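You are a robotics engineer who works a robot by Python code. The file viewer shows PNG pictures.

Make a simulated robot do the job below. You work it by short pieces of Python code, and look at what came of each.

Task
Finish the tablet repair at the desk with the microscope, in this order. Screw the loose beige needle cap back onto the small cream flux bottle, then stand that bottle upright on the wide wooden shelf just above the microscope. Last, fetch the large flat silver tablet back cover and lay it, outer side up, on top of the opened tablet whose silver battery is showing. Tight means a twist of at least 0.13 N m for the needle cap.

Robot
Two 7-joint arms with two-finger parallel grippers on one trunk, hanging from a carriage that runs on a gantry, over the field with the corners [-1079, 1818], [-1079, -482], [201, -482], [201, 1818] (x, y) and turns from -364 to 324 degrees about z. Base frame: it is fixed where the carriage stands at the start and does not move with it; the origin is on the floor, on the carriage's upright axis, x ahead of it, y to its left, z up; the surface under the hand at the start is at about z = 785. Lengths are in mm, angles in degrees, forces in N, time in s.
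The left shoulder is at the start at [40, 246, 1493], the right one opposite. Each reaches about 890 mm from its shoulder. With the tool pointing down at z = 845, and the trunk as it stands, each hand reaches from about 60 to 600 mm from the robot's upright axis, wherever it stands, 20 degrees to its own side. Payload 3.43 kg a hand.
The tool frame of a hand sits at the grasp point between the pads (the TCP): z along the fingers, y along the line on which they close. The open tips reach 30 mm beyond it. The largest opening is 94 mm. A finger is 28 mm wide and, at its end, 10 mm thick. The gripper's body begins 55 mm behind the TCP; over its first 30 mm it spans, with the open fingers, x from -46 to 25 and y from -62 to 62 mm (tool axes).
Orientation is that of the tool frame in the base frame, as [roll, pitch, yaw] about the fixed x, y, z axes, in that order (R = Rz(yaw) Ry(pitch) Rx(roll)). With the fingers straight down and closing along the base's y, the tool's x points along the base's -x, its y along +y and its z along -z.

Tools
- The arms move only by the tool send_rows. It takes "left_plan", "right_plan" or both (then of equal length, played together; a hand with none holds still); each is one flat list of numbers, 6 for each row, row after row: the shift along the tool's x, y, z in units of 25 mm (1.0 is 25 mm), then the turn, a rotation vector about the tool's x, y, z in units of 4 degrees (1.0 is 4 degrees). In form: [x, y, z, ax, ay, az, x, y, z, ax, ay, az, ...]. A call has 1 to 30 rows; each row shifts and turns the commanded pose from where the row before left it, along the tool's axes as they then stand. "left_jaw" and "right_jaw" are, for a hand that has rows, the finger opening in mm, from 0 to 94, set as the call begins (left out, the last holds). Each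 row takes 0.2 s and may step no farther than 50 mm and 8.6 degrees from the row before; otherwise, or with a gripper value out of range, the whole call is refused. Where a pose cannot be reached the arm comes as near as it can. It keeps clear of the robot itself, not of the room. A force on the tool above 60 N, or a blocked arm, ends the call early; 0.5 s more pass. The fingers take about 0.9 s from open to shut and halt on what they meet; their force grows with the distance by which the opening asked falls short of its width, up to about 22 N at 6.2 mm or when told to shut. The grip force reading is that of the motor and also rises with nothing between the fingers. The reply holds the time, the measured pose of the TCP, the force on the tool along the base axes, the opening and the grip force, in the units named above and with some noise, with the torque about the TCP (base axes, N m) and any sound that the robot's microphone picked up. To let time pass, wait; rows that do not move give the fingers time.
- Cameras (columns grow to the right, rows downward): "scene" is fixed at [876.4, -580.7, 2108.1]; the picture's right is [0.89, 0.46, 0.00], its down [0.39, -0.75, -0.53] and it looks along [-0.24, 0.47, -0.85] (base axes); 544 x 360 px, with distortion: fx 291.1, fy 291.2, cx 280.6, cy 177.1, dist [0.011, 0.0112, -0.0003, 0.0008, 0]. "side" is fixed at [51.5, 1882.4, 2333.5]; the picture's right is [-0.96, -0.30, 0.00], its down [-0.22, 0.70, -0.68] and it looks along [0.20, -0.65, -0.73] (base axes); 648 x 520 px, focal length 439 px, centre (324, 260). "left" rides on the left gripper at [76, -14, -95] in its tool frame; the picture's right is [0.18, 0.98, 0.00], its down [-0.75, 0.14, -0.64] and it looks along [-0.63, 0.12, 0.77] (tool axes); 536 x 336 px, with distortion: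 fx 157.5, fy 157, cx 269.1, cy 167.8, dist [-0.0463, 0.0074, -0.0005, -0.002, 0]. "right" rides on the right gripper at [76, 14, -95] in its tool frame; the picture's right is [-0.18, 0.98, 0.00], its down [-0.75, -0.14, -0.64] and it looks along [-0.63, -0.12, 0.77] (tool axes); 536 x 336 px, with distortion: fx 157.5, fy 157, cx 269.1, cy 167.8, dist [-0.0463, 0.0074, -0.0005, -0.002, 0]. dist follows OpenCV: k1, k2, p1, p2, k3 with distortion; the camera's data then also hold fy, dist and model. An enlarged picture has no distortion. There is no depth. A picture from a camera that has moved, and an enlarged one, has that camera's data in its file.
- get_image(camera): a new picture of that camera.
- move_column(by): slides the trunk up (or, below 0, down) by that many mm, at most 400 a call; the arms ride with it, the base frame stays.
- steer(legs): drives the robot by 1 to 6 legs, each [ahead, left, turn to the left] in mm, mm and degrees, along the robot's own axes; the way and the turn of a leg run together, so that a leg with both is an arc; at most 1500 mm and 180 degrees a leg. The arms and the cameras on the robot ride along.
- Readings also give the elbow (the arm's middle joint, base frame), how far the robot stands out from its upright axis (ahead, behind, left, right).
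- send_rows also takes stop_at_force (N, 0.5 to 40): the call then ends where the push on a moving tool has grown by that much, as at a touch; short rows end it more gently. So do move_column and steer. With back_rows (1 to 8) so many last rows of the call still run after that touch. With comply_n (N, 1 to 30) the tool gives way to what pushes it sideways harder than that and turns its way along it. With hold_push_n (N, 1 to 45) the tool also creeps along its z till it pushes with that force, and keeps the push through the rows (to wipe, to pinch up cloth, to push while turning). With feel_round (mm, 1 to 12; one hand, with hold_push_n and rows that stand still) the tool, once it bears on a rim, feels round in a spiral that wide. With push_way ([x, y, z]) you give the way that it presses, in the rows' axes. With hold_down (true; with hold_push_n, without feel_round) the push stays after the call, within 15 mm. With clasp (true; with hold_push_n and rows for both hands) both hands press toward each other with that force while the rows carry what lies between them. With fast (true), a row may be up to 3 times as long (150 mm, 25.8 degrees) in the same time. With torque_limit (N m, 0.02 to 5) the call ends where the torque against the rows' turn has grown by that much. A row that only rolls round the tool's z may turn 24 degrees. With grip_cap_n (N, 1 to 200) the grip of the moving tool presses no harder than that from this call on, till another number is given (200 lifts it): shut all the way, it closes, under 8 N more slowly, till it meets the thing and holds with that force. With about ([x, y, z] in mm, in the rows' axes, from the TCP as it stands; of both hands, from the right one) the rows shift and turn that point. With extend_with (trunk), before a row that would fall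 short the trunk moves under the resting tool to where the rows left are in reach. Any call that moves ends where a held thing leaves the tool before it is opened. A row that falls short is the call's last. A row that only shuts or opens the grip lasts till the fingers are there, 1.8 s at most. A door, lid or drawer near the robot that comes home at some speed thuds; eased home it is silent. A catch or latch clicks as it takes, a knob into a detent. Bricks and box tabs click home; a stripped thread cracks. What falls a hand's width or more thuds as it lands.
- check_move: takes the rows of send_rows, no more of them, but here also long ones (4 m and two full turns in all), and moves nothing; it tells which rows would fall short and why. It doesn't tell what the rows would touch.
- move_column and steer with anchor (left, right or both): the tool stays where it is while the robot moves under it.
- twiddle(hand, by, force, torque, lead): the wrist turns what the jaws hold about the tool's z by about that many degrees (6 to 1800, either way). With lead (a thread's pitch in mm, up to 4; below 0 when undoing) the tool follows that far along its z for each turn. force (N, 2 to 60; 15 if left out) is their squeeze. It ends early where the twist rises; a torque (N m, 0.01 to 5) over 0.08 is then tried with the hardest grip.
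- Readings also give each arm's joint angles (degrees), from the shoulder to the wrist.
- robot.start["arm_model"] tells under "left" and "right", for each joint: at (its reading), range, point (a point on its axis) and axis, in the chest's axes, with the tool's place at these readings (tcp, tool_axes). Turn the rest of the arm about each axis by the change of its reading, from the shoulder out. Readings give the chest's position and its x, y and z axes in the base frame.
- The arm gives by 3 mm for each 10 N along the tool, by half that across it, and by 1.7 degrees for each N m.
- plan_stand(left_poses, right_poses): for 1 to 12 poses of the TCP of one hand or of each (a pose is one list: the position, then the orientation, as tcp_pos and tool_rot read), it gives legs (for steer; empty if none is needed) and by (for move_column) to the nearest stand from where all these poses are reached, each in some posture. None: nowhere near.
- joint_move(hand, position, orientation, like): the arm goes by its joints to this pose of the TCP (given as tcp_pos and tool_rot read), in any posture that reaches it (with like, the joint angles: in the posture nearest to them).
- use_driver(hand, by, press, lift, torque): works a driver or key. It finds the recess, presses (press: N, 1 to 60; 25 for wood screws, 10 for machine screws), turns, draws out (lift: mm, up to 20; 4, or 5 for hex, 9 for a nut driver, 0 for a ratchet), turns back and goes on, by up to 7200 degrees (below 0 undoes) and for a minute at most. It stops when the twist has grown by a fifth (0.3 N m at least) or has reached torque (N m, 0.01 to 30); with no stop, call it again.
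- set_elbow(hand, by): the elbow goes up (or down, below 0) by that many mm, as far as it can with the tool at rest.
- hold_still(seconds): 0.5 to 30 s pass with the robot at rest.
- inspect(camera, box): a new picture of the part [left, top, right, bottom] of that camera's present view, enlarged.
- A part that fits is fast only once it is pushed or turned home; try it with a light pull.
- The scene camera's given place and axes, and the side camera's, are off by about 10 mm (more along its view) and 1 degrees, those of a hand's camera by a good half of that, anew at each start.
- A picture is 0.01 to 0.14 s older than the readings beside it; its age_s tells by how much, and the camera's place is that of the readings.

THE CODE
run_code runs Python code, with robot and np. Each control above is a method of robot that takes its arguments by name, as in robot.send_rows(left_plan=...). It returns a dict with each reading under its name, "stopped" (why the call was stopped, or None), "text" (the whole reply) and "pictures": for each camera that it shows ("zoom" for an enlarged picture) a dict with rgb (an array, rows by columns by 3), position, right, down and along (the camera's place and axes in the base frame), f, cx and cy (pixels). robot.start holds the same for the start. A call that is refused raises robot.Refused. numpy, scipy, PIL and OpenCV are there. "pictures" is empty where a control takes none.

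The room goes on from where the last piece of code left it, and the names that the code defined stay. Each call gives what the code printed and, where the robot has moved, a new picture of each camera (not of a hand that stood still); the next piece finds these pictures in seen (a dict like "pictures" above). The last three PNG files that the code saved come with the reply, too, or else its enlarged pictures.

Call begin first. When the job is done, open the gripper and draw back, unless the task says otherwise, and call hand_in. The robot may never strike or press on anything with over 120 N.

Request:
begin()

```text
The code runs in /workdir/runs/start0.
time: 0.0
left_tcp_pos: [484.6, 307.6, 1000.4]
left_tool_rot: [179.9, 0.1, 180.0]
left_contact_force: [-0.1, 0.2, 0.1]
left_moment: [0.0, 0.0, -0.02]
left_grip_width: 94.1
left_finger_force: 0.0
left_joint angles: [9.6, 1.3, 7.8, 89.3, -0.4, -99.0, -7.5]
left_elbow: [126.7, 256.6, 1167.1]
right_tcp_pos: [487.2, -57.8, 1000.1]
right_tool_rot: [-180.0, 0.0, -179.9]
right_contact_force: [0.0, 0.4, 0.0]
right_moment: [0.0, -0.01, 0.02]
right_grip_width: 94.1
right_finger_force: 0.1
right_joint angles: [14.8, -5.9, -22.9, 81.2, 3.6, -97.1, 20.1]
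right_elbow: [154.1, -196.9, 1177.3]
trunk travel left (down, up): [-646.0, 135.0]
robot x, y, heading: [-2.4, -0.2, 0.1]
stands out: [537.0, 94.0, 369.0, 309.0]
chest position: [0.3, -0.8, 1493.2]
chest axes: [[1.0, 0.0, 0.0], [0.0, 1.0, 0.0], [0.0, 0.0, 1.0]]
at 0 s; pictures: scene, right, left, side
```

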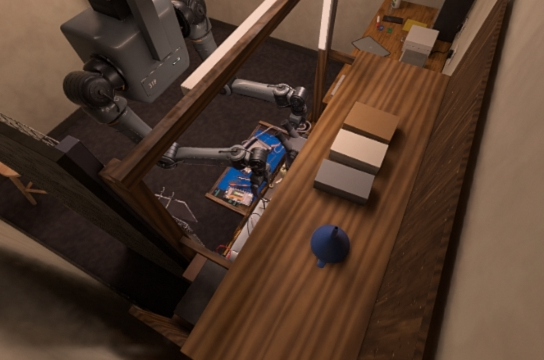

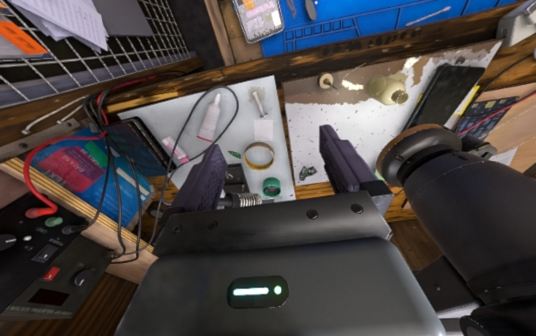

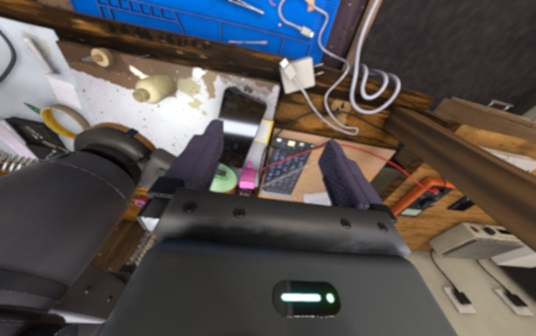

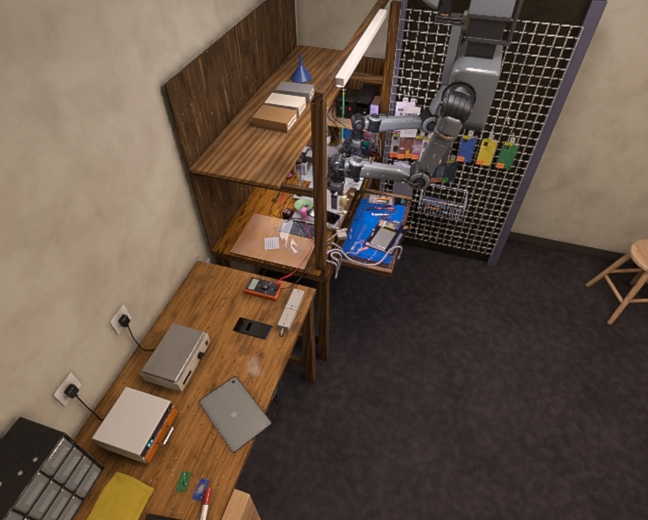

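```python
import json
print(robot.start.keys())
print(robot.start['text'])
print(json.dumps(robot.start['arm_model'])[:3000])
for k,v in robot.start['pictures'].items():
    print(k,{a:b for a,b in v.items() if a!='rgb'})
from PIL import Image
def sv(pic,name,scale=1):
    im=Image.fromarray(np.asarray(pic['rgb']).astype(np.uint8))
    if scale!=1: im=im.resize((int(im.width*scale),int(im.height*scale)),Image.LANCZOS)
    im.save(name)
def zoom(cam,box,name):
    r=robot.inspect(camera=cam,box=box); p=r['pictures']['zoom']; sv(p,name); return p
z1=zoom('side',[250,130,430,290],'z1.png')
z2=zoom('scene',[190,90,340,260],'z2.png')
z3=zoom('right',[260,20,480,190],'z3.png')
print({a:b for a,b in z1.items() if a!='rgb'}, z1['rgb'].shape)
```

```text
dict_keys(['stopped', 'text', 'time', 'left_tcp_pos', 'left_tool_rot', 'left_contact_force', 'left_moment', 'left_grip_width', 'left_finger_force', 'left_joint angles', 'left_elbow', 'right_tcp_pos', 'right_tool_rot', 'right_contact_force', 'right_moment', 'right_grip_width', 'right_finger_force', 'right_joint angles', 'right_elbow', 'trunk travel left (down, up)', 'robot x, y, heading', 'stands out', 'chest position', 'chest axes', 'pictures', 'arm_model'])
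time: 0.0
left_tcp_pos: [484.6, 307.6, 1000.4]
left_tool_rot: [179.9, 0.1, 180.0]
left_contact_force: [-0.1, 0.2, 0.1]
left_moment: [0.0, 0.0, -0.02]
left_grip_width: 94.1
left_finger_force: 0.0
left_joint angles: [9.6, 1.3, 7.8, 89.3, -0.4, -99.0, -7.5]
left_elbow: [126.7, 256.6, 1167.1]
right_tcp_pos: [487.2, -57.8, 1000.1]
right_tool_rot: [-180.0, 0.0, -179.9]
right_contact_force: [0.0, 0.4, 0.0]
right_moment: [0.0, -0.01, 0.02]
right_grip_width: 94.1
right_finger_force: 0.1
right_joint angles: [14.8, -5.9, -22.9, 81.2, 3.6, -97.1, 20.1]
right_elbow: [154.1, -196.9, 1177.3]
trunk travel left (down, up): [-646.0, 135.0]
robot x, y, heading: [-2.4, -0.2, 0.1]
stands out: [537.0, 94.0, 369.0, 309.0]
chest position: [0.3, -0.8, 1493.2]
chest axes: [[1.0, 0.0, 0.0], [0.0, 1.0, 0.0], [0.0, 0.0, 1.0]]
{"left": {"at": [9.56, 1.26, 7.76, 89.31, -0.38, -98.96, -7.49], "range": [[-66.0, 170.0], [-23.0, 147.0], [-147.0, 147.0], [2.0, 144.0], [-84.0, 84.0], [-115.0, 115.0], [-172.0, 172.0]], "point": [[40.0, 173.2, 0.0], [40.0, 246.2, 0.0], [56.9, 248.4, -100.2], [126.8, 257.8, -328.8], [408.6, 296.7, -315.6], [485.1, 306.8, -303.4], [485.1, 306.8, -358.4]], "axis": [[0.0, -1.0, 0.0], [0.9861, 0.0, 0.1661], [-0.1661, -0.0219, 0.9859], [0.1368, -0.9906, 0.001], [-0.1543, -0.0203, 0.9878], [0.1303, -0.9915, 0.0], [0.0, 0.0, 1.0]], "slides": [false, false, false, false, false, false, false], "tcp": [485.1, 306.8, -493.4], "tool_axes": [[-1.0, 0.0001, 0.0], [0.0001, 1.0, 0.0], [0.0, 0.0, -1.0]]}, "right": {"at": [14.83, -5.9, -22.94, 81.2, 3.61, -97.15, 20.06], "range": [[-66.0, 170.0], [-23.0, 147.0], [-147.0, 147.0], [2.0, 144.0], [-84.0, 84.0], [-115.0, 115.0], [-172.0, 172.0]], "point": [[40.0, -173.2, 0.0], [40.0, -246.2, 0.0], [65.9, -235.7, -97.7], [153.8, -199.2, -317.2], [414.6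, -85.0, -313.1], [487.4, -58.4, -303.3], [487.5, -58.4, -358.3]], "axis": [[0.0, -1.0, 0.0], [-0.9667, 0.0, -0.256], [0.2546, 0.1029, -0.9615], [0.4011, -0.916, 0.0082], [0.117, 0.0423, -0.9922], [0.3431, -0.9393, 0.0004], [0.0001, -0.0004, -1.0]], "slides": [false, false, false, false, false, false, false], "tcp": [487.5, -58.4, -493.3], "tool_axes": [[-1.0, -0.0002, -0.0001], [-0.0002, 1.0, -0.0004], [0.0001, -0.0004, -1.0]]}}
scene {'position': array([ 876.4, -580.7, 2108.1]), 'right': array([0.8876, 0.4606, 0.    ]), 'down': array([ 0.3909, -0.7533, -0.529 ]), 'along': array([-0.2436,  0.4695, -0.8486]), 'f': 291.1, 'cx': 280.6, 'cy': 177.1, 'fy': 291.2, 'dist': array([ 0.011 ,  0.0112, -0.0003,  0.0008,  0.    ]), 'model': 'radial', 'age_s': 0.062}
right {'position': array([ 410.8,  -44.4, 1095.3]), 'right': array([0.184 , 0.9829, 0.    ]), 'down': array([ 0.753 , -0.1409,  0.6428]), 'along': array([ 0.6319, -0.1182, -0.766 ]), 'f': 157.5, 'cx': 269.1, 'cy': 167.8, 'fy': 157.0, 'dist': array([-0.0463,  0.0074, -0.0005, -0.002 ,  0.    ]), 'model': 'radial', 'age_s': 0.026}
left {'position': array([ 409. ,  292.5, 1094.8]), 'right': array([-1.848e-01,  9.828e-01,  4.000e-04]), 'down': array([0.7533, 0.1414, 0.6423]), 'along': array([ 0.6311,  0.1189, -0.7665]), 'f': 157.5, 'cx': 269.1, 'cy': 167.8, 'fy': 157.0, 'dist': array([-0.0463,  0.0074, -0.0005, -0.002 ,  0.    ]), 'model': 'radial', 'age_s': 0.031}
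side {'position': array([  51.5, 1882.4, 2333.5]), 'right': array([-0.9551, -0.2964,  0.    ]), 'down': array([-0.216 ,  0.6961, -0.6847]), 'along': array([ 0.2029, -0.6539, -0.7288]), 'f': 439.2, 'cx': 324.0, 'cy': 260.0, 'age_s': 0.066}
{'position': array([  51.5, 1882.4, 2333.5]), 'right': array([-0.9551, -0.2964,  0.    ]), 'down': array([-0.216 ,  0.6961, -0.6847]), 'along': array([ 0.2029, -0.6539, -0.7288]), 'f': 1427.3, 'cx': 272.0, 'cy': 422.5, 'age_s': 0.066} (520, 648, 3)
at 0 s; pictures: z1.png, z2.png, z3.png
```

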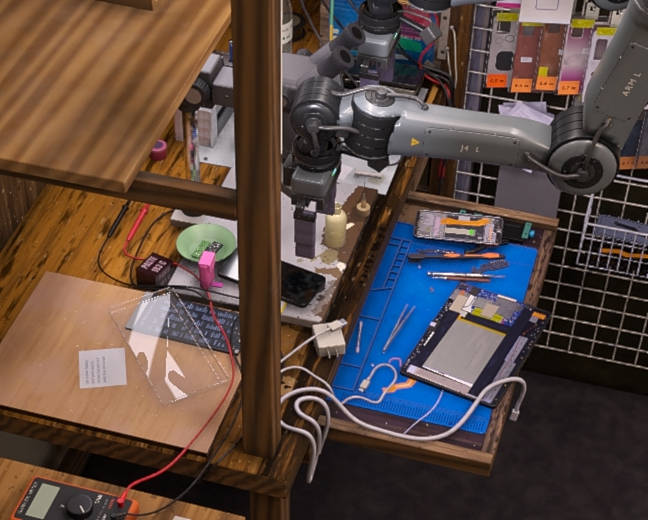

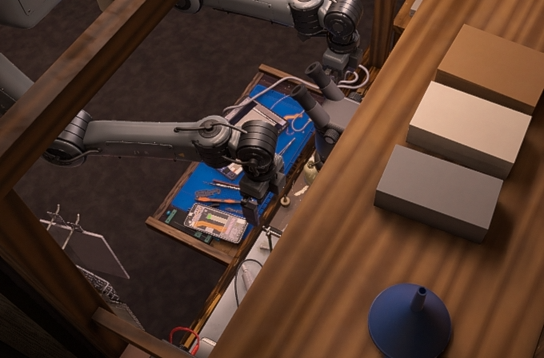

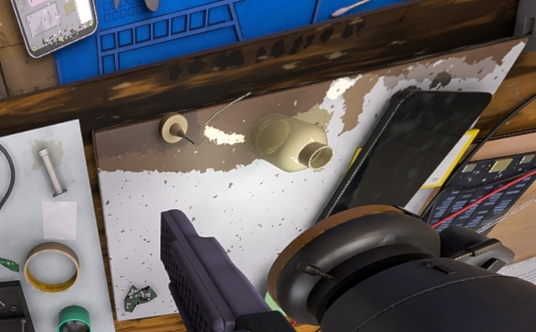

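```python
import cv2
from scipy.spatial.transform import Rotation as Rot
np.set_printoptions(precision=2,suppress=True,linewidth=150)
def ray(p,u,v):
    fx=p['f']; fy=p.get('fy',fx)
    if 'dist' in p and p['dist'] is not None:
        K=np.array([[fx,0,p['cx']],[0,fy,p['cy']],[0,0,1.]])
        xy=cv2.undistortPointsIter(np.array([[[u,v]]],float),K,np.array(p['dist'],float),None,None,(cv2.TERM_CRITERIA_COUNT|cv2.TERM_CRITERIA_EPS,100,1e-9))[0,0]
    else: xy=np.array([(u-p['cx'])/fx,(v-p['cy'])/fy])
    d=np.array(p['right'])*xy[0]+np.array(p['down'])*xy[1]+np.array(p['along'])
    return np.array(p['position'],float),d/np.linalg.norm(d)
def proj(p,X):
    X=np.atleast_2d(np.array(X,float))-np.array(p['position'])
    c=np.stack([X@p['right'],X@p['down'],X@p['along']],1)
    fx=p['f']; fy=p.get('fy',fx)
    K=np.array([[fx,0,p['cx']],[0,fy,p['cy']],[0,0,1.]])
    d=np.array(p['dist'],float) if 'dist' in p else np.zeros(5)
    uv,_=cv2.projectPoints(c,np.zeros(3),np.zeros(3),K,d)
    return uv[:,0,:].squeeze()
def onz(p,u,v,z):
    o,d=ray(p,u,v); return o+d*(z-o[2])/d[2]
def tri(*obs):
    A=np.zeros((3,3));b=np.zeros(3);rs=[]
    for p,u,v in obs:
        o,d=ray(p,u,v);M=np.eye(3)-np.outer(d,d);A+=M;b+=M@o;rs.append((o,d))
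    X=np.linalg.solve(A,b)
    return X,np.array([np.linalg.norm(np.cross(X-o,d)) for o,d in rs])
P0=robot.start['pictures']
zr=zoom('right',[305,55,425,125],'z1.png')
zl=zoom('left',[75,35,205,115],'z2.png')
zs=zoom('side',[310,165,400,245],'z3.png')
```

```text
at 0 s; pictures: z1.png, z2.png, z3.png
```

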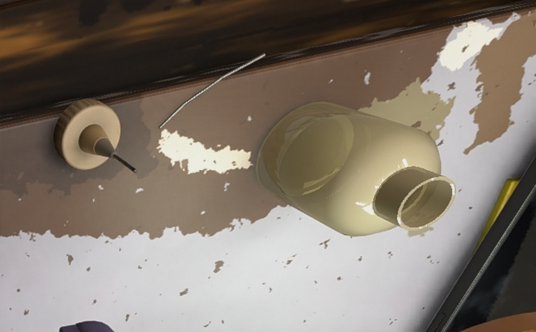

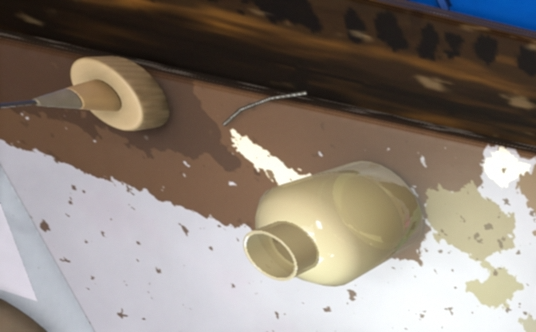

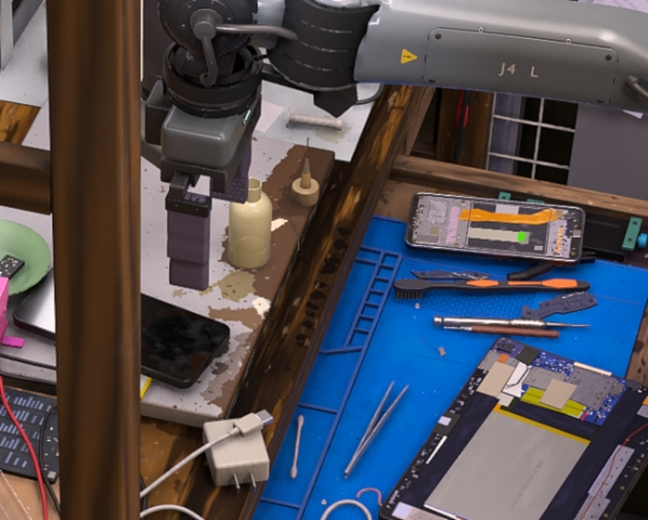

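```python
print('mouth',tri((zr,427,203),(zl,270,254)))
print('mouth3',tri((zr,427,203),(zl,270,254),(zs,250,184)))
print('wire end',tri((zr,265,55),(zl,306,94)))
print('wire end2',tri((zr,161,127),(zl,225,124)))
print('cone tip',tri((zr,113,155),(zl,35,102)))
print('cap top',tri((zr,92,137),(zl,104,95)))
print('needle tip',tri((zr,135,171),(zs,308,138)))
print('cap top s',tri((zr,92,137),(zl,104,95),(zs,305,186)))
z1=zoom('side',[170,20,420,220],'z1.png')
z2=zoom('scene',[150,0,544,360],'z2.png')
z3=zoom('side',[170,340,320,470],'z3.png')
```

```text
mouth (array([502.11, 127.29, 872.22]), array([2.49, 2.49]))
mouth3 (array([496.44, 119.84, 888.97]), array([ 4.37, 16.53, 15.38]))
wire end (array([464.88, 106.47, 794.42]), array([2.99, 2.99]))
wire end2 (array([482.33,  69.88, 794.9 ]), array([3.28, 3.28]))
cone tip (array([477.75,  37.8 , 837.46]), array([3.24, 3.24]))
cap top (array([477.33,  38.22, 809.63]), array([3.22, 3.22]))
needle tip (array([469.42,  26.73, 892.49]), array([2.01, 2.01]))
cap top s (array([471.77,  35.14, 830.33]), array([ 4.7 , 16.58, 15.03]))
at 0 s; pictures: z1.png, z2.png, z3.png
```

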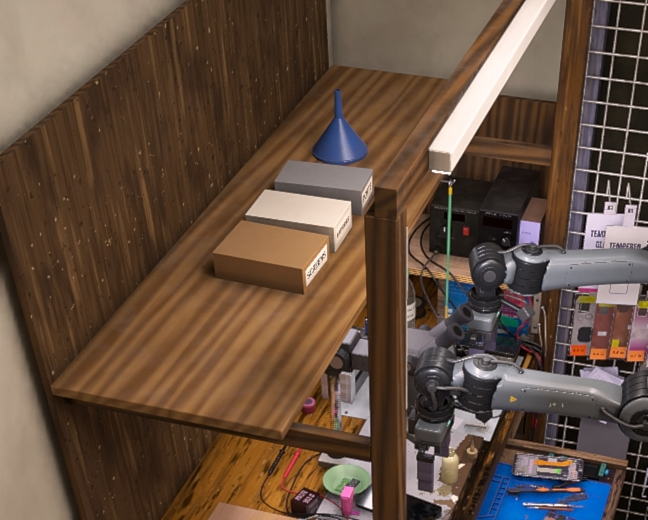

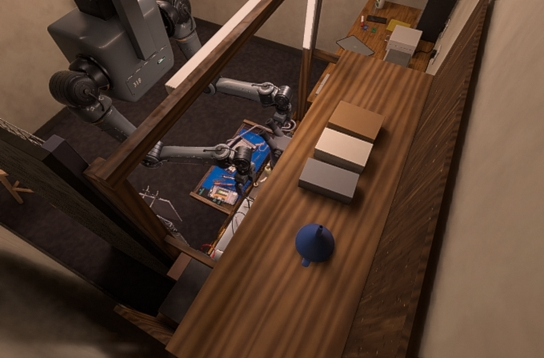

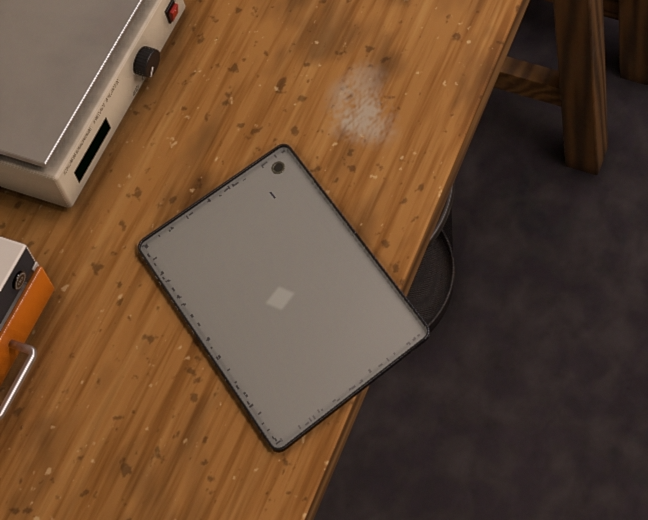

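```python
S=P0['side'];C=P0['scene']
print('funnel tip',tri((z1,338,91),(z2,321,228)))
print('shelf front left corner',tri((z1,283,438),(z2,345,51)))
print('shelf back left corner',tri((z1,53,390),(z2,435,76)))
print('grey box top front right',tri((z1,373,169),(z2,300,180)))
print('brown box top front left',tri((z1,304,267),(z2,338,99)))
print('brown box top back left',tri((z1,213,253),(z2,384,115)))
za=zoom('side',[300,80,400,190],'z1.png')
zb=zoom('scene',[250,95,330,185],'z2.png')
zc=zoom('scene',[90,0,330,260],'z3.png')
```

```text
funnel tip (array([ 860.78, -275.05, 1417.78]), array([13.02, 13.02]))
shelf front left corner (array([ 638.67,  629.83, 1282.35]), array([15.63, 15.63]))
shelf back left corner (array([1028.93,  622.89, 1289.41]), array([18.55, 18.55]))
grey box top front right (array([ 743.08, -125.28, 1342.11]), array([15.44, 15.44]))
brown box top front left (array([ 733.23,  257.55, 1345.6 ]), array([8.93, 8.93]))
brown box top back left (array([ 903.16,  255.01, 1344.65]), array([11.07, 11.07]))
at 0 s; pictures: z1.png, z2.png, z3.png
```

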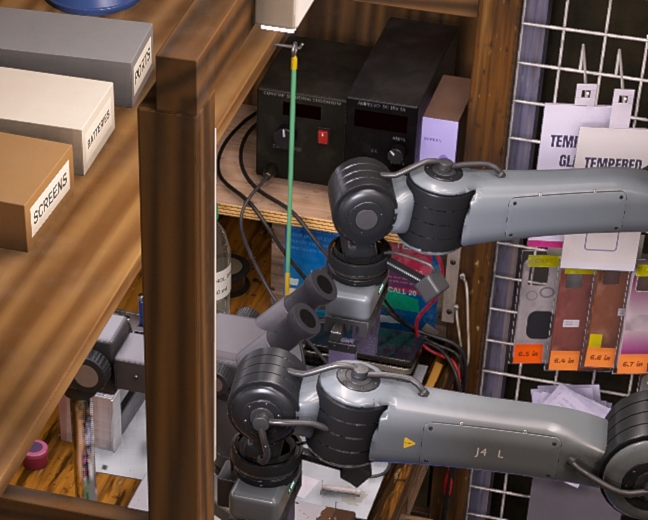

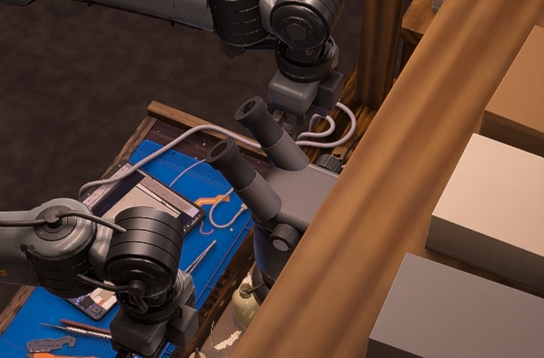

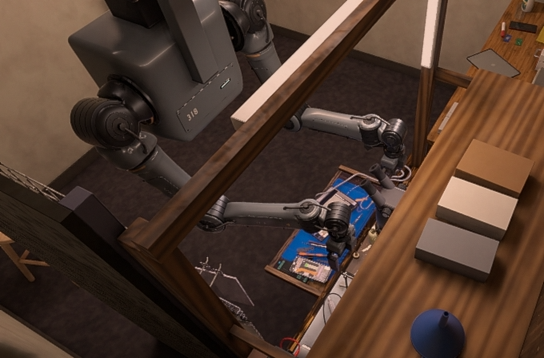

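```python
print('eye R',tri((za,325,287),(zb,220,153)))
print('eye L',tri((za,308,321),(zb,248,108)))
for z in (1500,1600,1650,1700,1750):
    print(z,'beam near end side',onz(z1,388,190,z),'lamp end side',onz(z1,441,152,z),'scene beam',onz(zc,140,245,z),onz(zc,370,0,z),'lamp',onz(zc,237,118,z))
# drawer items
print('phone corner',tri((zs,583,210),(C,216,207)))
for z in (700,720,740,760):
    print(z,onz(zs,497,339,z),onz(zr,0,0,z))
print(robot.plan_stand(left_poses=[[400,127,830,90,0,90]],right_poses=[[500,127,900,180,0,180]]))
za=zoom('side',[310,0,410,110],'z1.png')
zb=zoom('right',[130,0,536,130],'z2.png')
zc=zoom('left',[0,0,536,200],'z3.png')
```

```text
eye R (array([ 491.85,   95.59, 1201.22]), array([15.45, 15.45]))
eye L (array([ 490.82,  161.74, 1202.88]), array([14.69, 14.69]))
1500 beam near end side [ 575.44  252.94 1500.  ] lamp end side [ 532.62  100.06 1500.  ] scene beam [ 342.9  -433.82 1500.  ] [ 327.72  482.92 1500.  ] lamp [ 293.33  -88.7  1500.  ]
1600 beam near end side [ 512.58  448.44 1600.  ] lamp end side [ 474.9  313.9 1600. ] scene beam [ 430.63 -457.97 1600.  ] [ 417.95  308.01 1600.  ] lamp [ 389.21 -169.61 1600.  ]
1650 beam near end side [ 481.15  546.19 1650.  ] lamp end side [ 446.04  420.82 1650.  ] scene beam [ 474.5  -470.05 1650.  ] [ 463.06  220.56 1650.  ] lamp [ 437.15 -210.06 1650.  ]
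1700 beam near end side [ 449.72  643.93 1700.  ] lamp end side [ 417.17  527.74 1700.  ] scene beam [ 518.36 -482.13 1700.  ] [ 508.17  133.1  1700.  ] lamp [ 485.1  -250.51 1700.  ]
1750 beam near end side [ 418.29  741.68 1750.  ] lamp end side [ 388.31  634.66 1750.  ] scene beam [ 562.23 -494.2  1750.  ] [ 553.29   45.65 1750.  ] lamp [ 533.04 -290.97 1750.  ]
phone corner (array([ 259.74, -141.48,  735.06]), array([7.5, 7.5]))
700 [294.98   5.36 700.  ] [439.05  23.49 700.  ]
720 [291.99  28.34 720.  ] [437.62  20.05 720.  ]
740 [289.01  51.32 740.  ] [436.19  16.62 740.  ]
760 [286.03  74.3  760.  ] [434.76  13.18 760.  ]
{'stopped': None, 'text': 'legs: [[75.0, 75.0, 0.0]]\nby: -200.0', 'legs': [[75.0, 75.0, 0.0]], 'by': -200.0, 'pictures': {}}
at 0 s; pictures: scene, side, z1.png, z2.png, z3.png
```

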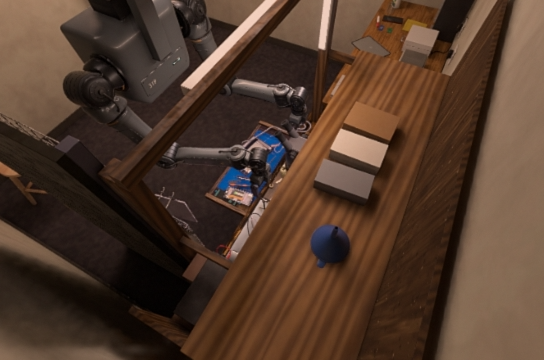

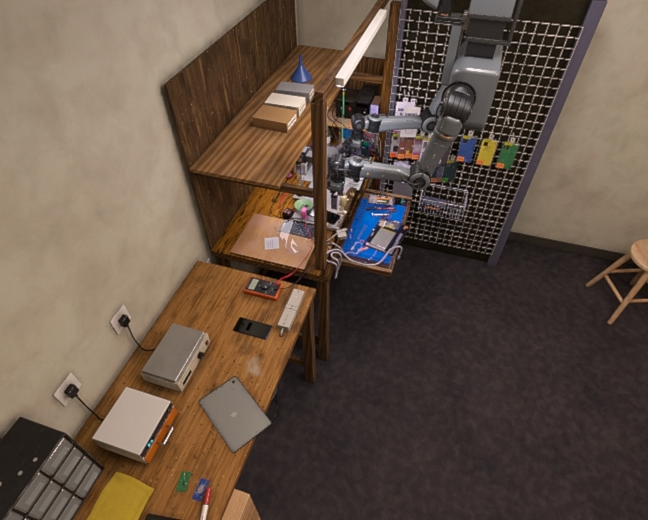

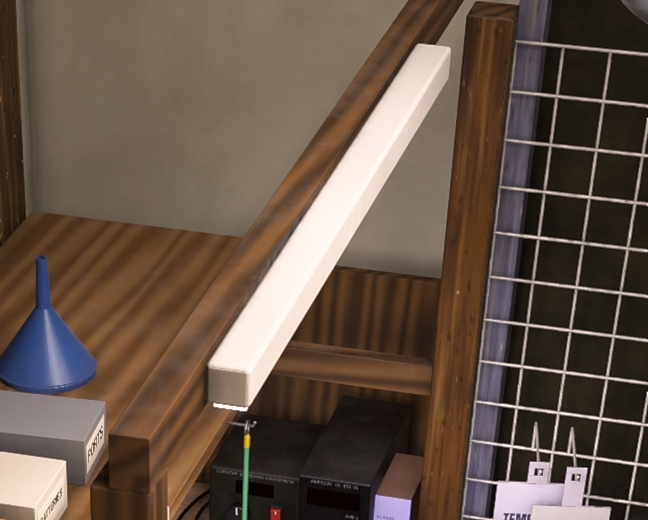

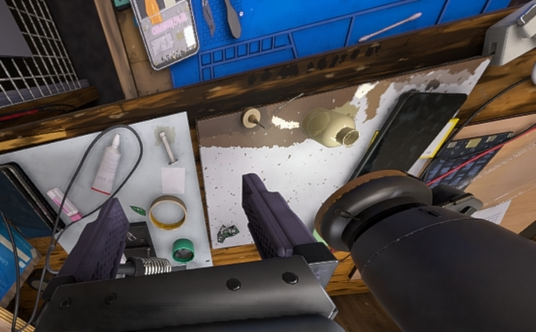

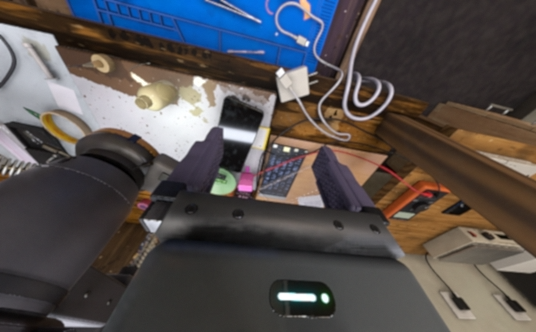

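```python
print('green cable top',onz(S,343.5,88,1270))
ST={'r':robot.start}
def upd(r):
    if 'left_tcp_pos' in r: ST['r']=r
    return r
def Rm(e): return Rot.from_euler('xyz',e,degrees=True).as_matrix()
def eul(R): return Rot.from_matrix(R).as_euler('xyz',degrees=True)
def pose(h,r=None):
    r=r or ST['r']; return np.array(r[h+'_tcp_pos'],float),Rm(r[h+'_tool_rot'])
def rows_to(p0,R0,p1,R1,n):
    rv=Rot.from_matrix(R0.T@R1).as_rotvec(); out=[];p=p0.copy();R=R0.copy()
    for i in range(1,n+1):
        pn=p0+(p1-p0)*i/n; Rn=R0@Rot.from_rotvec(rv*i/n).as_matrix()
        out+=list(R.T@(pn-p)/25)+list(np.degrees(rv/n)/4); p,R=pn,Rn
    return [float(x) for x in out]
def nrows(p0,R0,p1,R1,smm,sdeg):
    a=np.degrees(np.linalg.norm(Rot.from_matrix(R0.T@R1).as_rotvec()))
    return max(1,int(np.ceil(max(np.linalg.norm(p1-p0)/smm,a/sdeg))))
def show(r,hs=('left','right')):
    print('t',r.get('time'),'stopped',r['stopped'])
    for h in hs:
        print(' ',h,r[h+'_tcp_pos'],r[h+'_tool_rot'],'F',r[h+'_contact_force'],'M',r[h+'_moment'],'w',r[h+'_grip_width'],'ff',r[h+'_finger_force'],'q',r[h+'_joint angles'],'el',r[h+'_elbow'])
def plan(tg,smm=25,sdeg=6):
    n=1;T={}
    for h,(p,R) in tg.items():
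        p0,R0=pose(h); p1=p0 if p is None else np.array(p,float); R1=R0 if R is None else R
        T[h]=(p0,R0,p1,R1); n=max(n,nrows(p0,R0,p1,R1,smm,sdeg))
    n=min(n,30)
    return {h+'_plan':rows_to(*T[h],n) for h in T}
def mv(tg,smm=25,sdeg=6,quiet=False,**kw):
    r=upd(robot.send_rows(**plan(tg,smm,sdeg),**kw))
    if not quiet: show(r,list(tg))
    return r
def chk(tg,smm=25,sdeg=6):
    r=robot.check_move(**plan(tg,smm,sdeg)); print(r['text']); return r
RD=Rm([180,0,180])
r=robot.get_image(camera='left'); print(r['text']); 
for i in range(4):
    r=upd(robot.hold_still(seconds=0.5)); print(r['left_tcp_pos'],r['left_tool_rot'],r['right_tcp_pos'],r['robot x, y, heading'],r['chest position'])
r=mv({'left':([360,290,1000],RD),'right':([360,-58,1000],RD)})
print(r['text'])
```

```text
green cable top [ 617.32 -286.97 1270.  ]
taken
[484.7, 307.5, 1000.5] [179.9, 0.1, 180.0] [487.2, -57.8, 1000.1] [-2.4, -0.2, 0.1] [0.3, -0.8, 1493.2]
[484.6, 307.6, 1000.4] [179.9, 0.1, 180.0] [487.2, -57.8, 1000.1] [-2.4, -0.2, 0.1] [0.3, -0.8, 1493.2]
[484.6, 307.6, 1000.4] [179.9, 0.1, 180.0] [487.2, -57.8, 1000.0] [-2.4, -0.2, 0.1] [0.3, -0.8, 1493.2]
[484.6, 307.6, 1000.4] [179.9, 0.1, 180.0] [487.2, -57.8, 1000.1] [-2.4, -0.2, 0.1] [0.3, -0.8, 1493.2]
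t 3.7 stopped None
  left [361.9, 290.4, 1000.5] [179.9, 0.2, 180.0] F [-0.5, 0.0, 0.1] M [-0.01, 0.01, 0.0] w 94.1 ff 0.1 q [-11.4, -1.7, 7.8, 111.9, -0.4, -100.3, -7.6] el [5.4, 240.3, 1156.7]
  right [360.8, -57.7, 1000.2] [-180.0, 0.1, -179.9] F [-0.2, -0.5, 0.6] M [-0.03, 0.02, 0.03] w 94.1 ff 0.1 q [-2.3, 2.9, -32.6, 104.3, 6.0, -100.9, 26.8] el [53.1, -244.7, 1151.7]
time: 3.7
left_tcp_pos: [361.9, 290.4, 1000.5]
left_tool_rot: [179.9, 0.2, 180.0]
left_contact_force: [-0.5, 0.0, 0.1]
left_moment: [-0.01, 0.01, 0.0]
left_grip_width: 94.1
left_finger_force: 0.1
left_joint angles: [-11.4, -1.7, 7.8, 111.9, -0.4, -100.3, -7.6]
left_elbow: [5.4, 240.3, 1156.7]
right_tcp_pos: [360.8, -57.7, 1000.2]
right_tool_rot: [-180.0, 0.1, -179.9]
right_contact_force: [-0.2, -0.5, 0.6]
right_moment: [-0.03, 0.02, 0.03]
right_grip_width: 94.1
right_finger_force: 0.1
right_joint angles: [-2.3, 2.9, -32.6, 104.3, 6.0, -100.9, 26.8]
right_elbow: [53.1, -244.7, 1151.7]
left joints allow a turn about the tool's z of: [0.0, -220.0]
right joints allow a turn about the tool's z of: [190.0, -40.0]
trunk travel left (down, up): [-646.0, 135.0]
robot x, y, heading: [-2.4, -0.2, 0.1]
stands out: [412.0, 94.0, 353.0, 317.0]
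chest position: [0.5, -0.7, 1493.2]
chest axes: [[1.0, 0.0, 0.0003], [0.0, 1.0, 0.0001], [-0.0003, -0.0001, 1.0]]
at 4 s; pictures: scene, right, left, side
```

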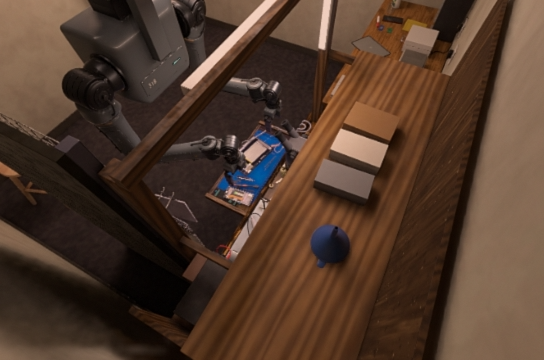

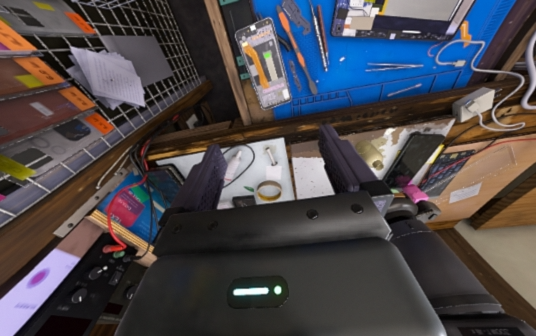

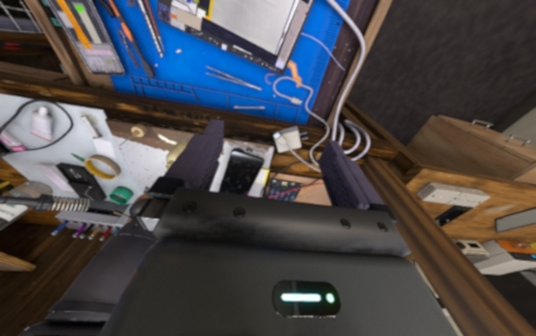

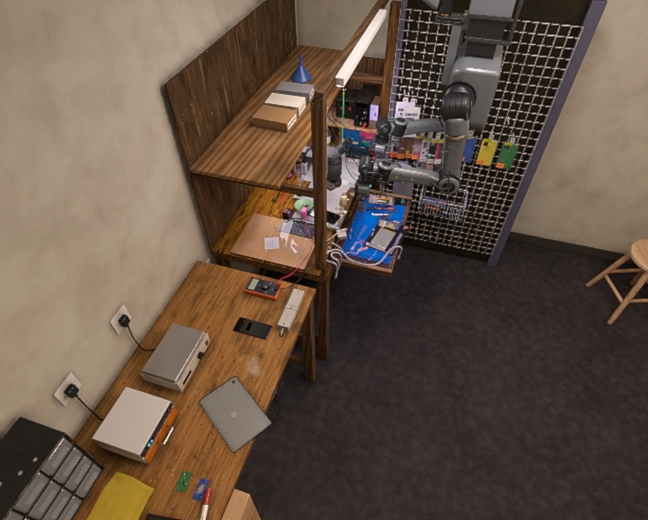

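```python
def Rz(a): return Rot.from_euler('z',a,degrees=True).as_matrix()
def Ry(a): return Rot.from_euler('y',a,degrees=True).as_matrix()
def Rx(a): return Rot.from_euler('x',a,degrees=True).as_matrix()
for h in ('left','right'):
    for a in (40,90,150,-40,-90,-150):
        print(h,a,robot.check_move(**{h+'_plan':[0,0,0,0,0,a/4]})['text'])
za=zoom('side',[300,120,420,280],'z1.png')
zb=zoom('scene',[200,100,320,220],'z2.png')
zc=zoom('side',[310,130,370,200],'z3.png')
```

```text
left 40 left hand would fall short: row 1 (row 1: the arm would meet the robot's body; short by 0.0 mm and 32.0 degrees; another posture of the arm reaches the last pose; with extend_with the robot looks for a place from which the rows are in reach)
left 90 left hand would fall short: row 1 (row 1: the arm would meet the robot's body; short by 0.0 mm and 82.0 degrees; another posture of the arm reaches the last pose; with extend_with the robot looks for a place from which the rows are in reach)
left 150 left hand would fall short: row 1 (row 1: the arm would meet the robot's body; short by 0.0 mm and 142.0 degrees; another posture of the arm reaches the last pose; with extend_with the robot looks for a place from which the rows are in reach)
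left -40 every row is in reach
left -90 every row is in reach
left -150 every row is in reach
right 40 every row is in reach
right 90 every row is in reach
right 150 every row is in reach
right -40 every row is in reach
right -90 right hand would fall short: row 1 (row 1: the arm would meet the robot's body; short by 0.0 mm and 45.0 degrees; another posture of the arm reaches the last pose; with extend_with the robot looks for a place from which the rows are in reach)
right -150 right hand would fall short: row 1 (row 1: the arm would meet the robot's body; short by 0.0 mm and 105.0 degrees; another posture of the arm reaches the last pose; with extend_with the robot looks for a place from which the rows are in reach)
at 4 s; pictures: scene, side, z1.png, z2.png, z3.png
```

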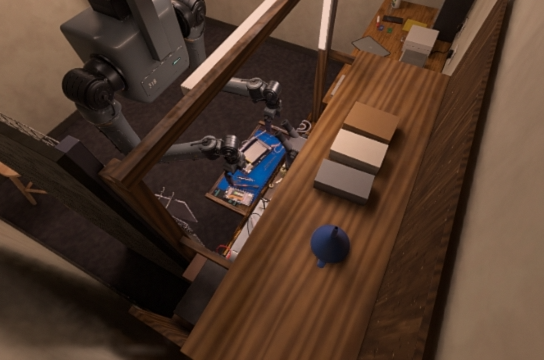

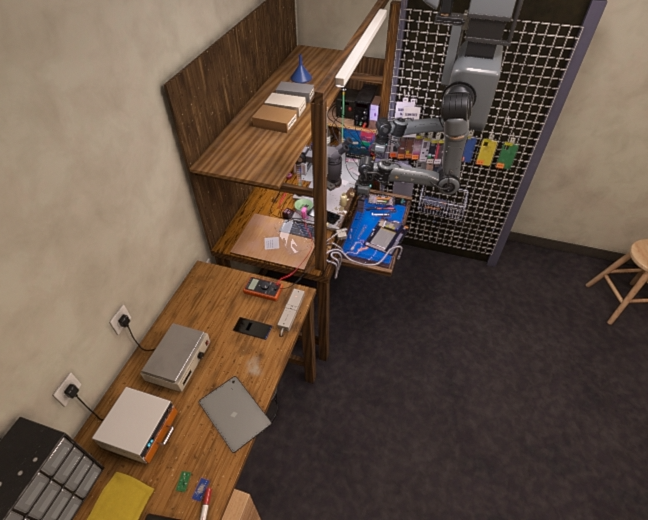

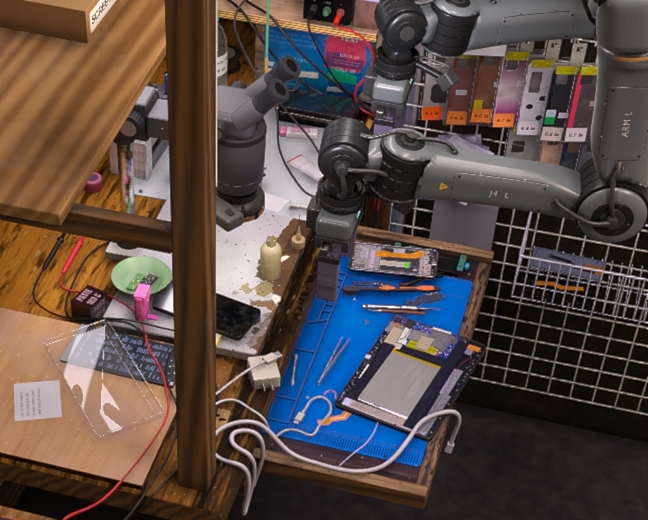

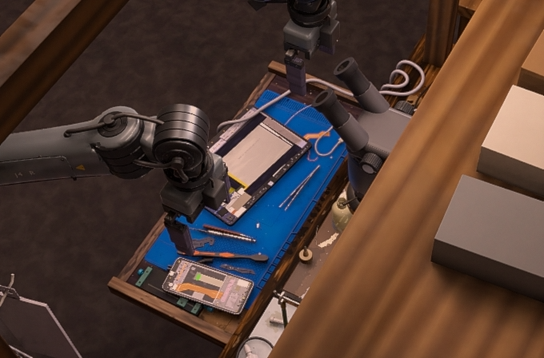

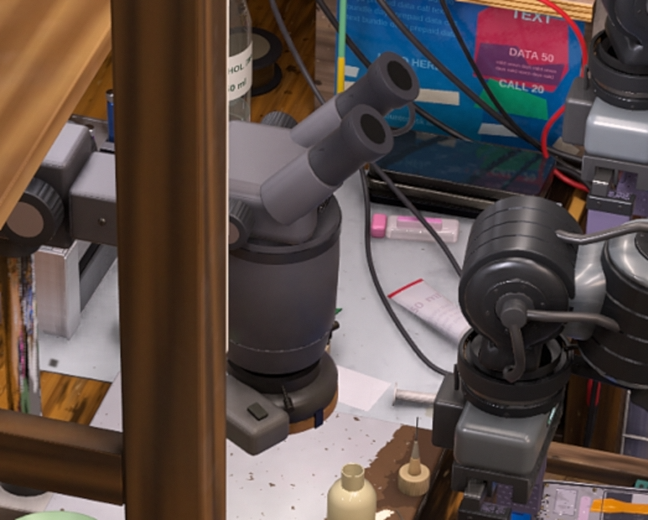

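```python
import time
VIEWS={'left':[],'right':[]}
def grab(h,tiles=True):
    r=robot.get_image(camera=h); p=r['pictures'][h]
    rr=upd(robot.hold_still(seconds=0.5)); P,R=pose(h,rr)
    p=robot.get_image(camera=h)['pictures'][h]
    v={'p':p,'P':P,'R':R,'z':[]}
    if tiles:
        for b in ([60,0,268,130],[164,0,372,130],[268,0,476,130],[164,80,372,210]):
            v['z'].append(robot.inspect(camera=h,box=b)['pictures']['zoom'])
    return v
t0=time.time()
for h in VIEWS: VIEWS[h].append(grab(h))
print(time.time()-t0)
for aL,pL,aR,pR in [(45,[330,290,960],-45,[330,-30,960]),(90,[300,310,940],-90,[300,-30,940]),(135,[280,300,930],-135,[280,-30,930])]:
    r=mv({'left':(pL,Rz(aL)@RD),'right':(pR,Rz(aR)@RD)})
    for h in VIEWS: VIEWS[h].append(grab(h))
print(time.time()-t0)
sv(VIEWS['left'][2]['p'],'z1.png');sv(VIEWS['right'][2]['p'],'z2.png');sv(VIEWS['right'][2]['z'][1],'z3.png')
```

```text
8.187331676483154
t 6.7 stopped None
  left [328.6, 289.3, 958.9] [180.0, -0.4, -135.0] F [0.3, 0.3, 0.2] M [0.0, 0.01, -0.03] w 94.1 ff 0.1 q [-16.9, 0.0, 3.0, 110.0, 17.4, -93.5, 24.8] el [-27.9, 248.8, 1161.1]
  right [330.7, -31.0, 959.8] [-179.8, 0.1, 134.6] F [0.6, 0.4, 0.0] M [0.01, -0.01, 0.01] w 94.1 ff 0.2 q [-1.7, 4.6, -43.9, 98.5, 26.3, -94.7, 63.3] el [51.1, -252.6, 1151.0]
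t 9.7 stopped None
  left [300.1, 310.2, 940.1] [179.8, -0.2, -89.9] F [0.0, 0.0, -0.1] M [0.01, -0.01, 0.01] w 94.1 ff 0.1 q [-19.0, -1.8, 4.3, 108.8, 35.7, -89.8, 49.7] el [-42.0, 239.1, 1162.9]
  right [299.9, -31.7, 939.1] [179.9, -0.1, 89.9] F [-0.7, -0.2, 0.0] M [-0.01, -0.01, 0.0] w 94.1 ff 0.1 q [-3.1, 5.4, -50.4, 97.2, 47.7, -91.4, 93.0] el [40.4, -251.7, 1154.2]
t 12.7 stopped None
  left [279.8, 299.5, 930.7] [-179.9, 0.0, -44.8] F [0.4, 0.3, 0.0] M [0.04, 0.07, -0.02] w 94.1 ff 0.1 q [-19.5, -2.9, 0.3, 107.8, 57.0, -86.7, 77.0] el [-41.3, 229.4, 1163.6]
  right [280.7, -29.0, 931.3] [-180.0, 0.2, 44.8] F [0.8, 0.3, -0.2] M [0.0, 0.02, 0.02] w 94.1 ff 0.0 q [-2.5, 3.3, -54.9, 94.0, 70.2, -89.9, 120.0] el [42.2, -239.7, 1152.3]
34.288509130477905
at 14 s; pictures: scene, right, left, side, z1.png, z2.png, z3.png
```

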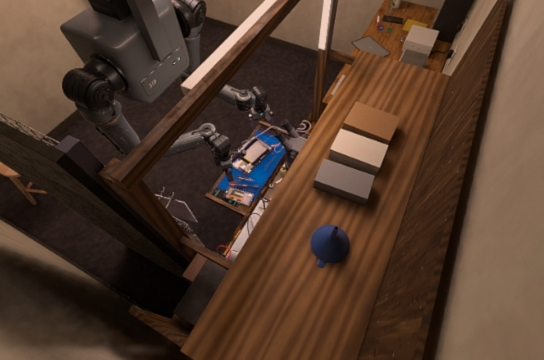

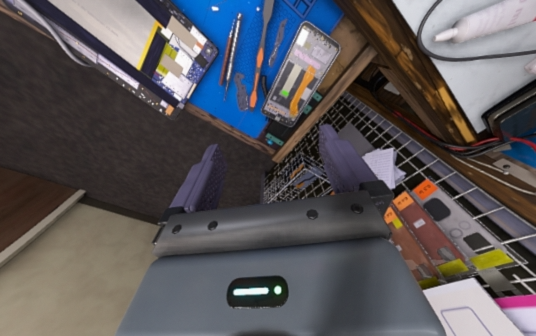

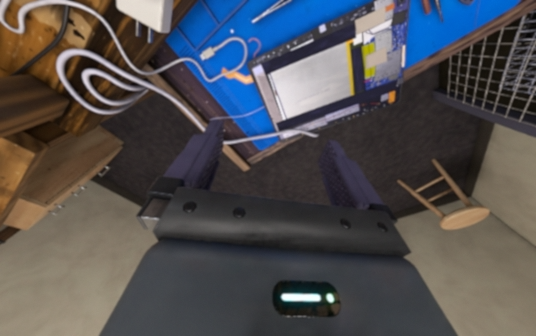

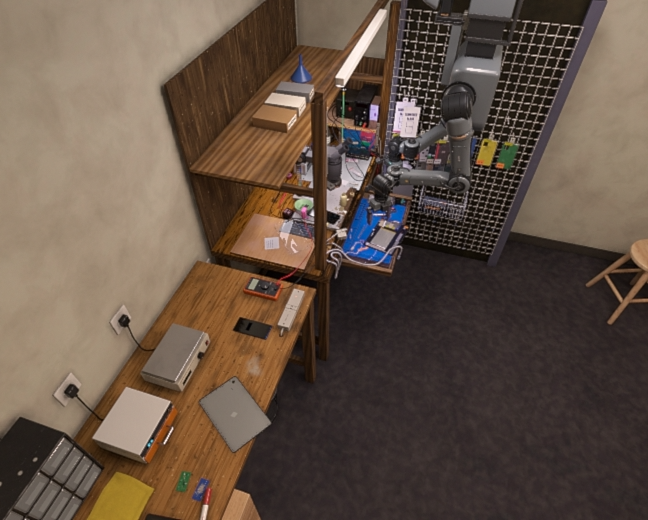

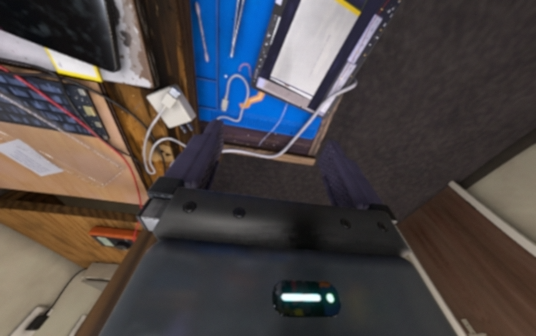

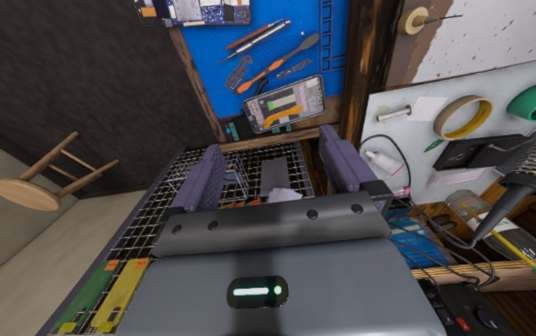

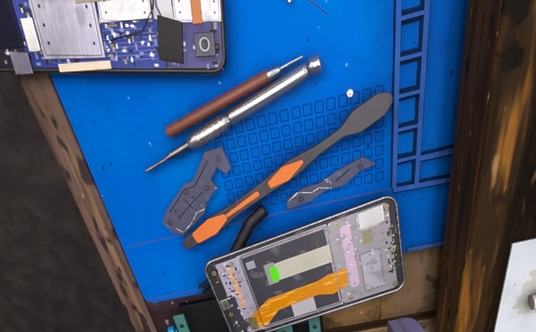

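```python
r=mv({'left':([290,200,900],Rz(135)@RD@Ry(20)),'right':([300,-110,940],Rz(-90)@RD@Ry(20))})
for h in VIEWS: VIEWS[h].append(grab(h))
r=mv({'left':([270,190,900],Rz(85)@RD@Ry(20)),'right':([330,-110,940],Rz(-50)@RD@Ry(15))})
for h in VIEWS: VIEWS[h].append(grab(h))
r=mv({'left':([300,170,900],Rz(40)@RD@Ry(10)@Rx(15)),'right':([330,-110,940],Rz(-20)@RD@Rx(-15))})
for h in VIEWS: VIEWS[h].append(grab(h))
sv(VIEWS['left'][4]['p'],'z1.png');sv(VIEWS['left'][5]['p'],'z2.png');sv(VIEWS['right'][5]['p'],'z3.png')
```

```text
t 18.4 stopped None
  left [286.8, 222.0, 904.4] [-179.7, -15.3, -45.1] F [0.0, -0.1, -0.6] M [0.0, -0.02, 0.0] w 94.1 ff 0.1 q [-26.3, -10.4, 16.0, 107.7, -34.7, -69.2, 149.7] el [-82.8, 193.3, 1179.0]
  right [293.6, -87.4, 935.4] [-178.5, -14.6, 77.1] F [-0.9, 1.4, 1.5] M [-0.04, 0.03, 0.0] w 94.1 ff 0.2 q [-23.2, -10.6, -5.0, 107.5, -22.2, -82.4, 125.0] el [-63.5, -183.7, 1175.1]
t 21.7 stopped None
  left [281.0, 212.9, 904.4] [179.8, -17.1, -61.5] F [-0.7, -0.5, -0.9] M [-0.02, -0.02, 0.0] w 94.1 ff 0.1 q [-22.3, -10.0, 21.0, 104.4, -56.2, -70.3, 150.0] el [-59.5, 199.1, 1171.4]
  right [304.3, -95.4, 937.2] [-178.8, -15.0, 91.9] F [0.6, -0.7, -0.3] M [0.05, -0.04, -0.02] w 94.1 ff 0.0 q [-10.5, -12.0, 7.6, 97.5, -82.8, -85.8, 161.2] el [9.4, -179.2, 1160.4]
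t 25.8 stopped None
  left [299.0, 168.7, 901.2] [-165.2, -9.9, -140.0] F [0.0, -1.0, -0.4] M [0.01, -0.05, -0.02] w 94.1 ff 0.2 q [-13.6, 8.9, 0.4, 96.8, -70.7, -62.0, 112.4] el [-9.6, 298.6, 1160.0]
  right [329.0, -108.3, 939.1] [165.1, 0.2, 160.1] F [-0.4, -0.8, -0.8] M [0.0, 0.0, 0.0] w 94.1 ff 0.2 q [-8.3, 7.8, -10.6, 100.8, -69.7, -70.2, 101.8] el [21.5, -284.8, 1153.9]
at 27 s; pictures: scene, right, left, side, z1.png, z2.png, z3.png
```

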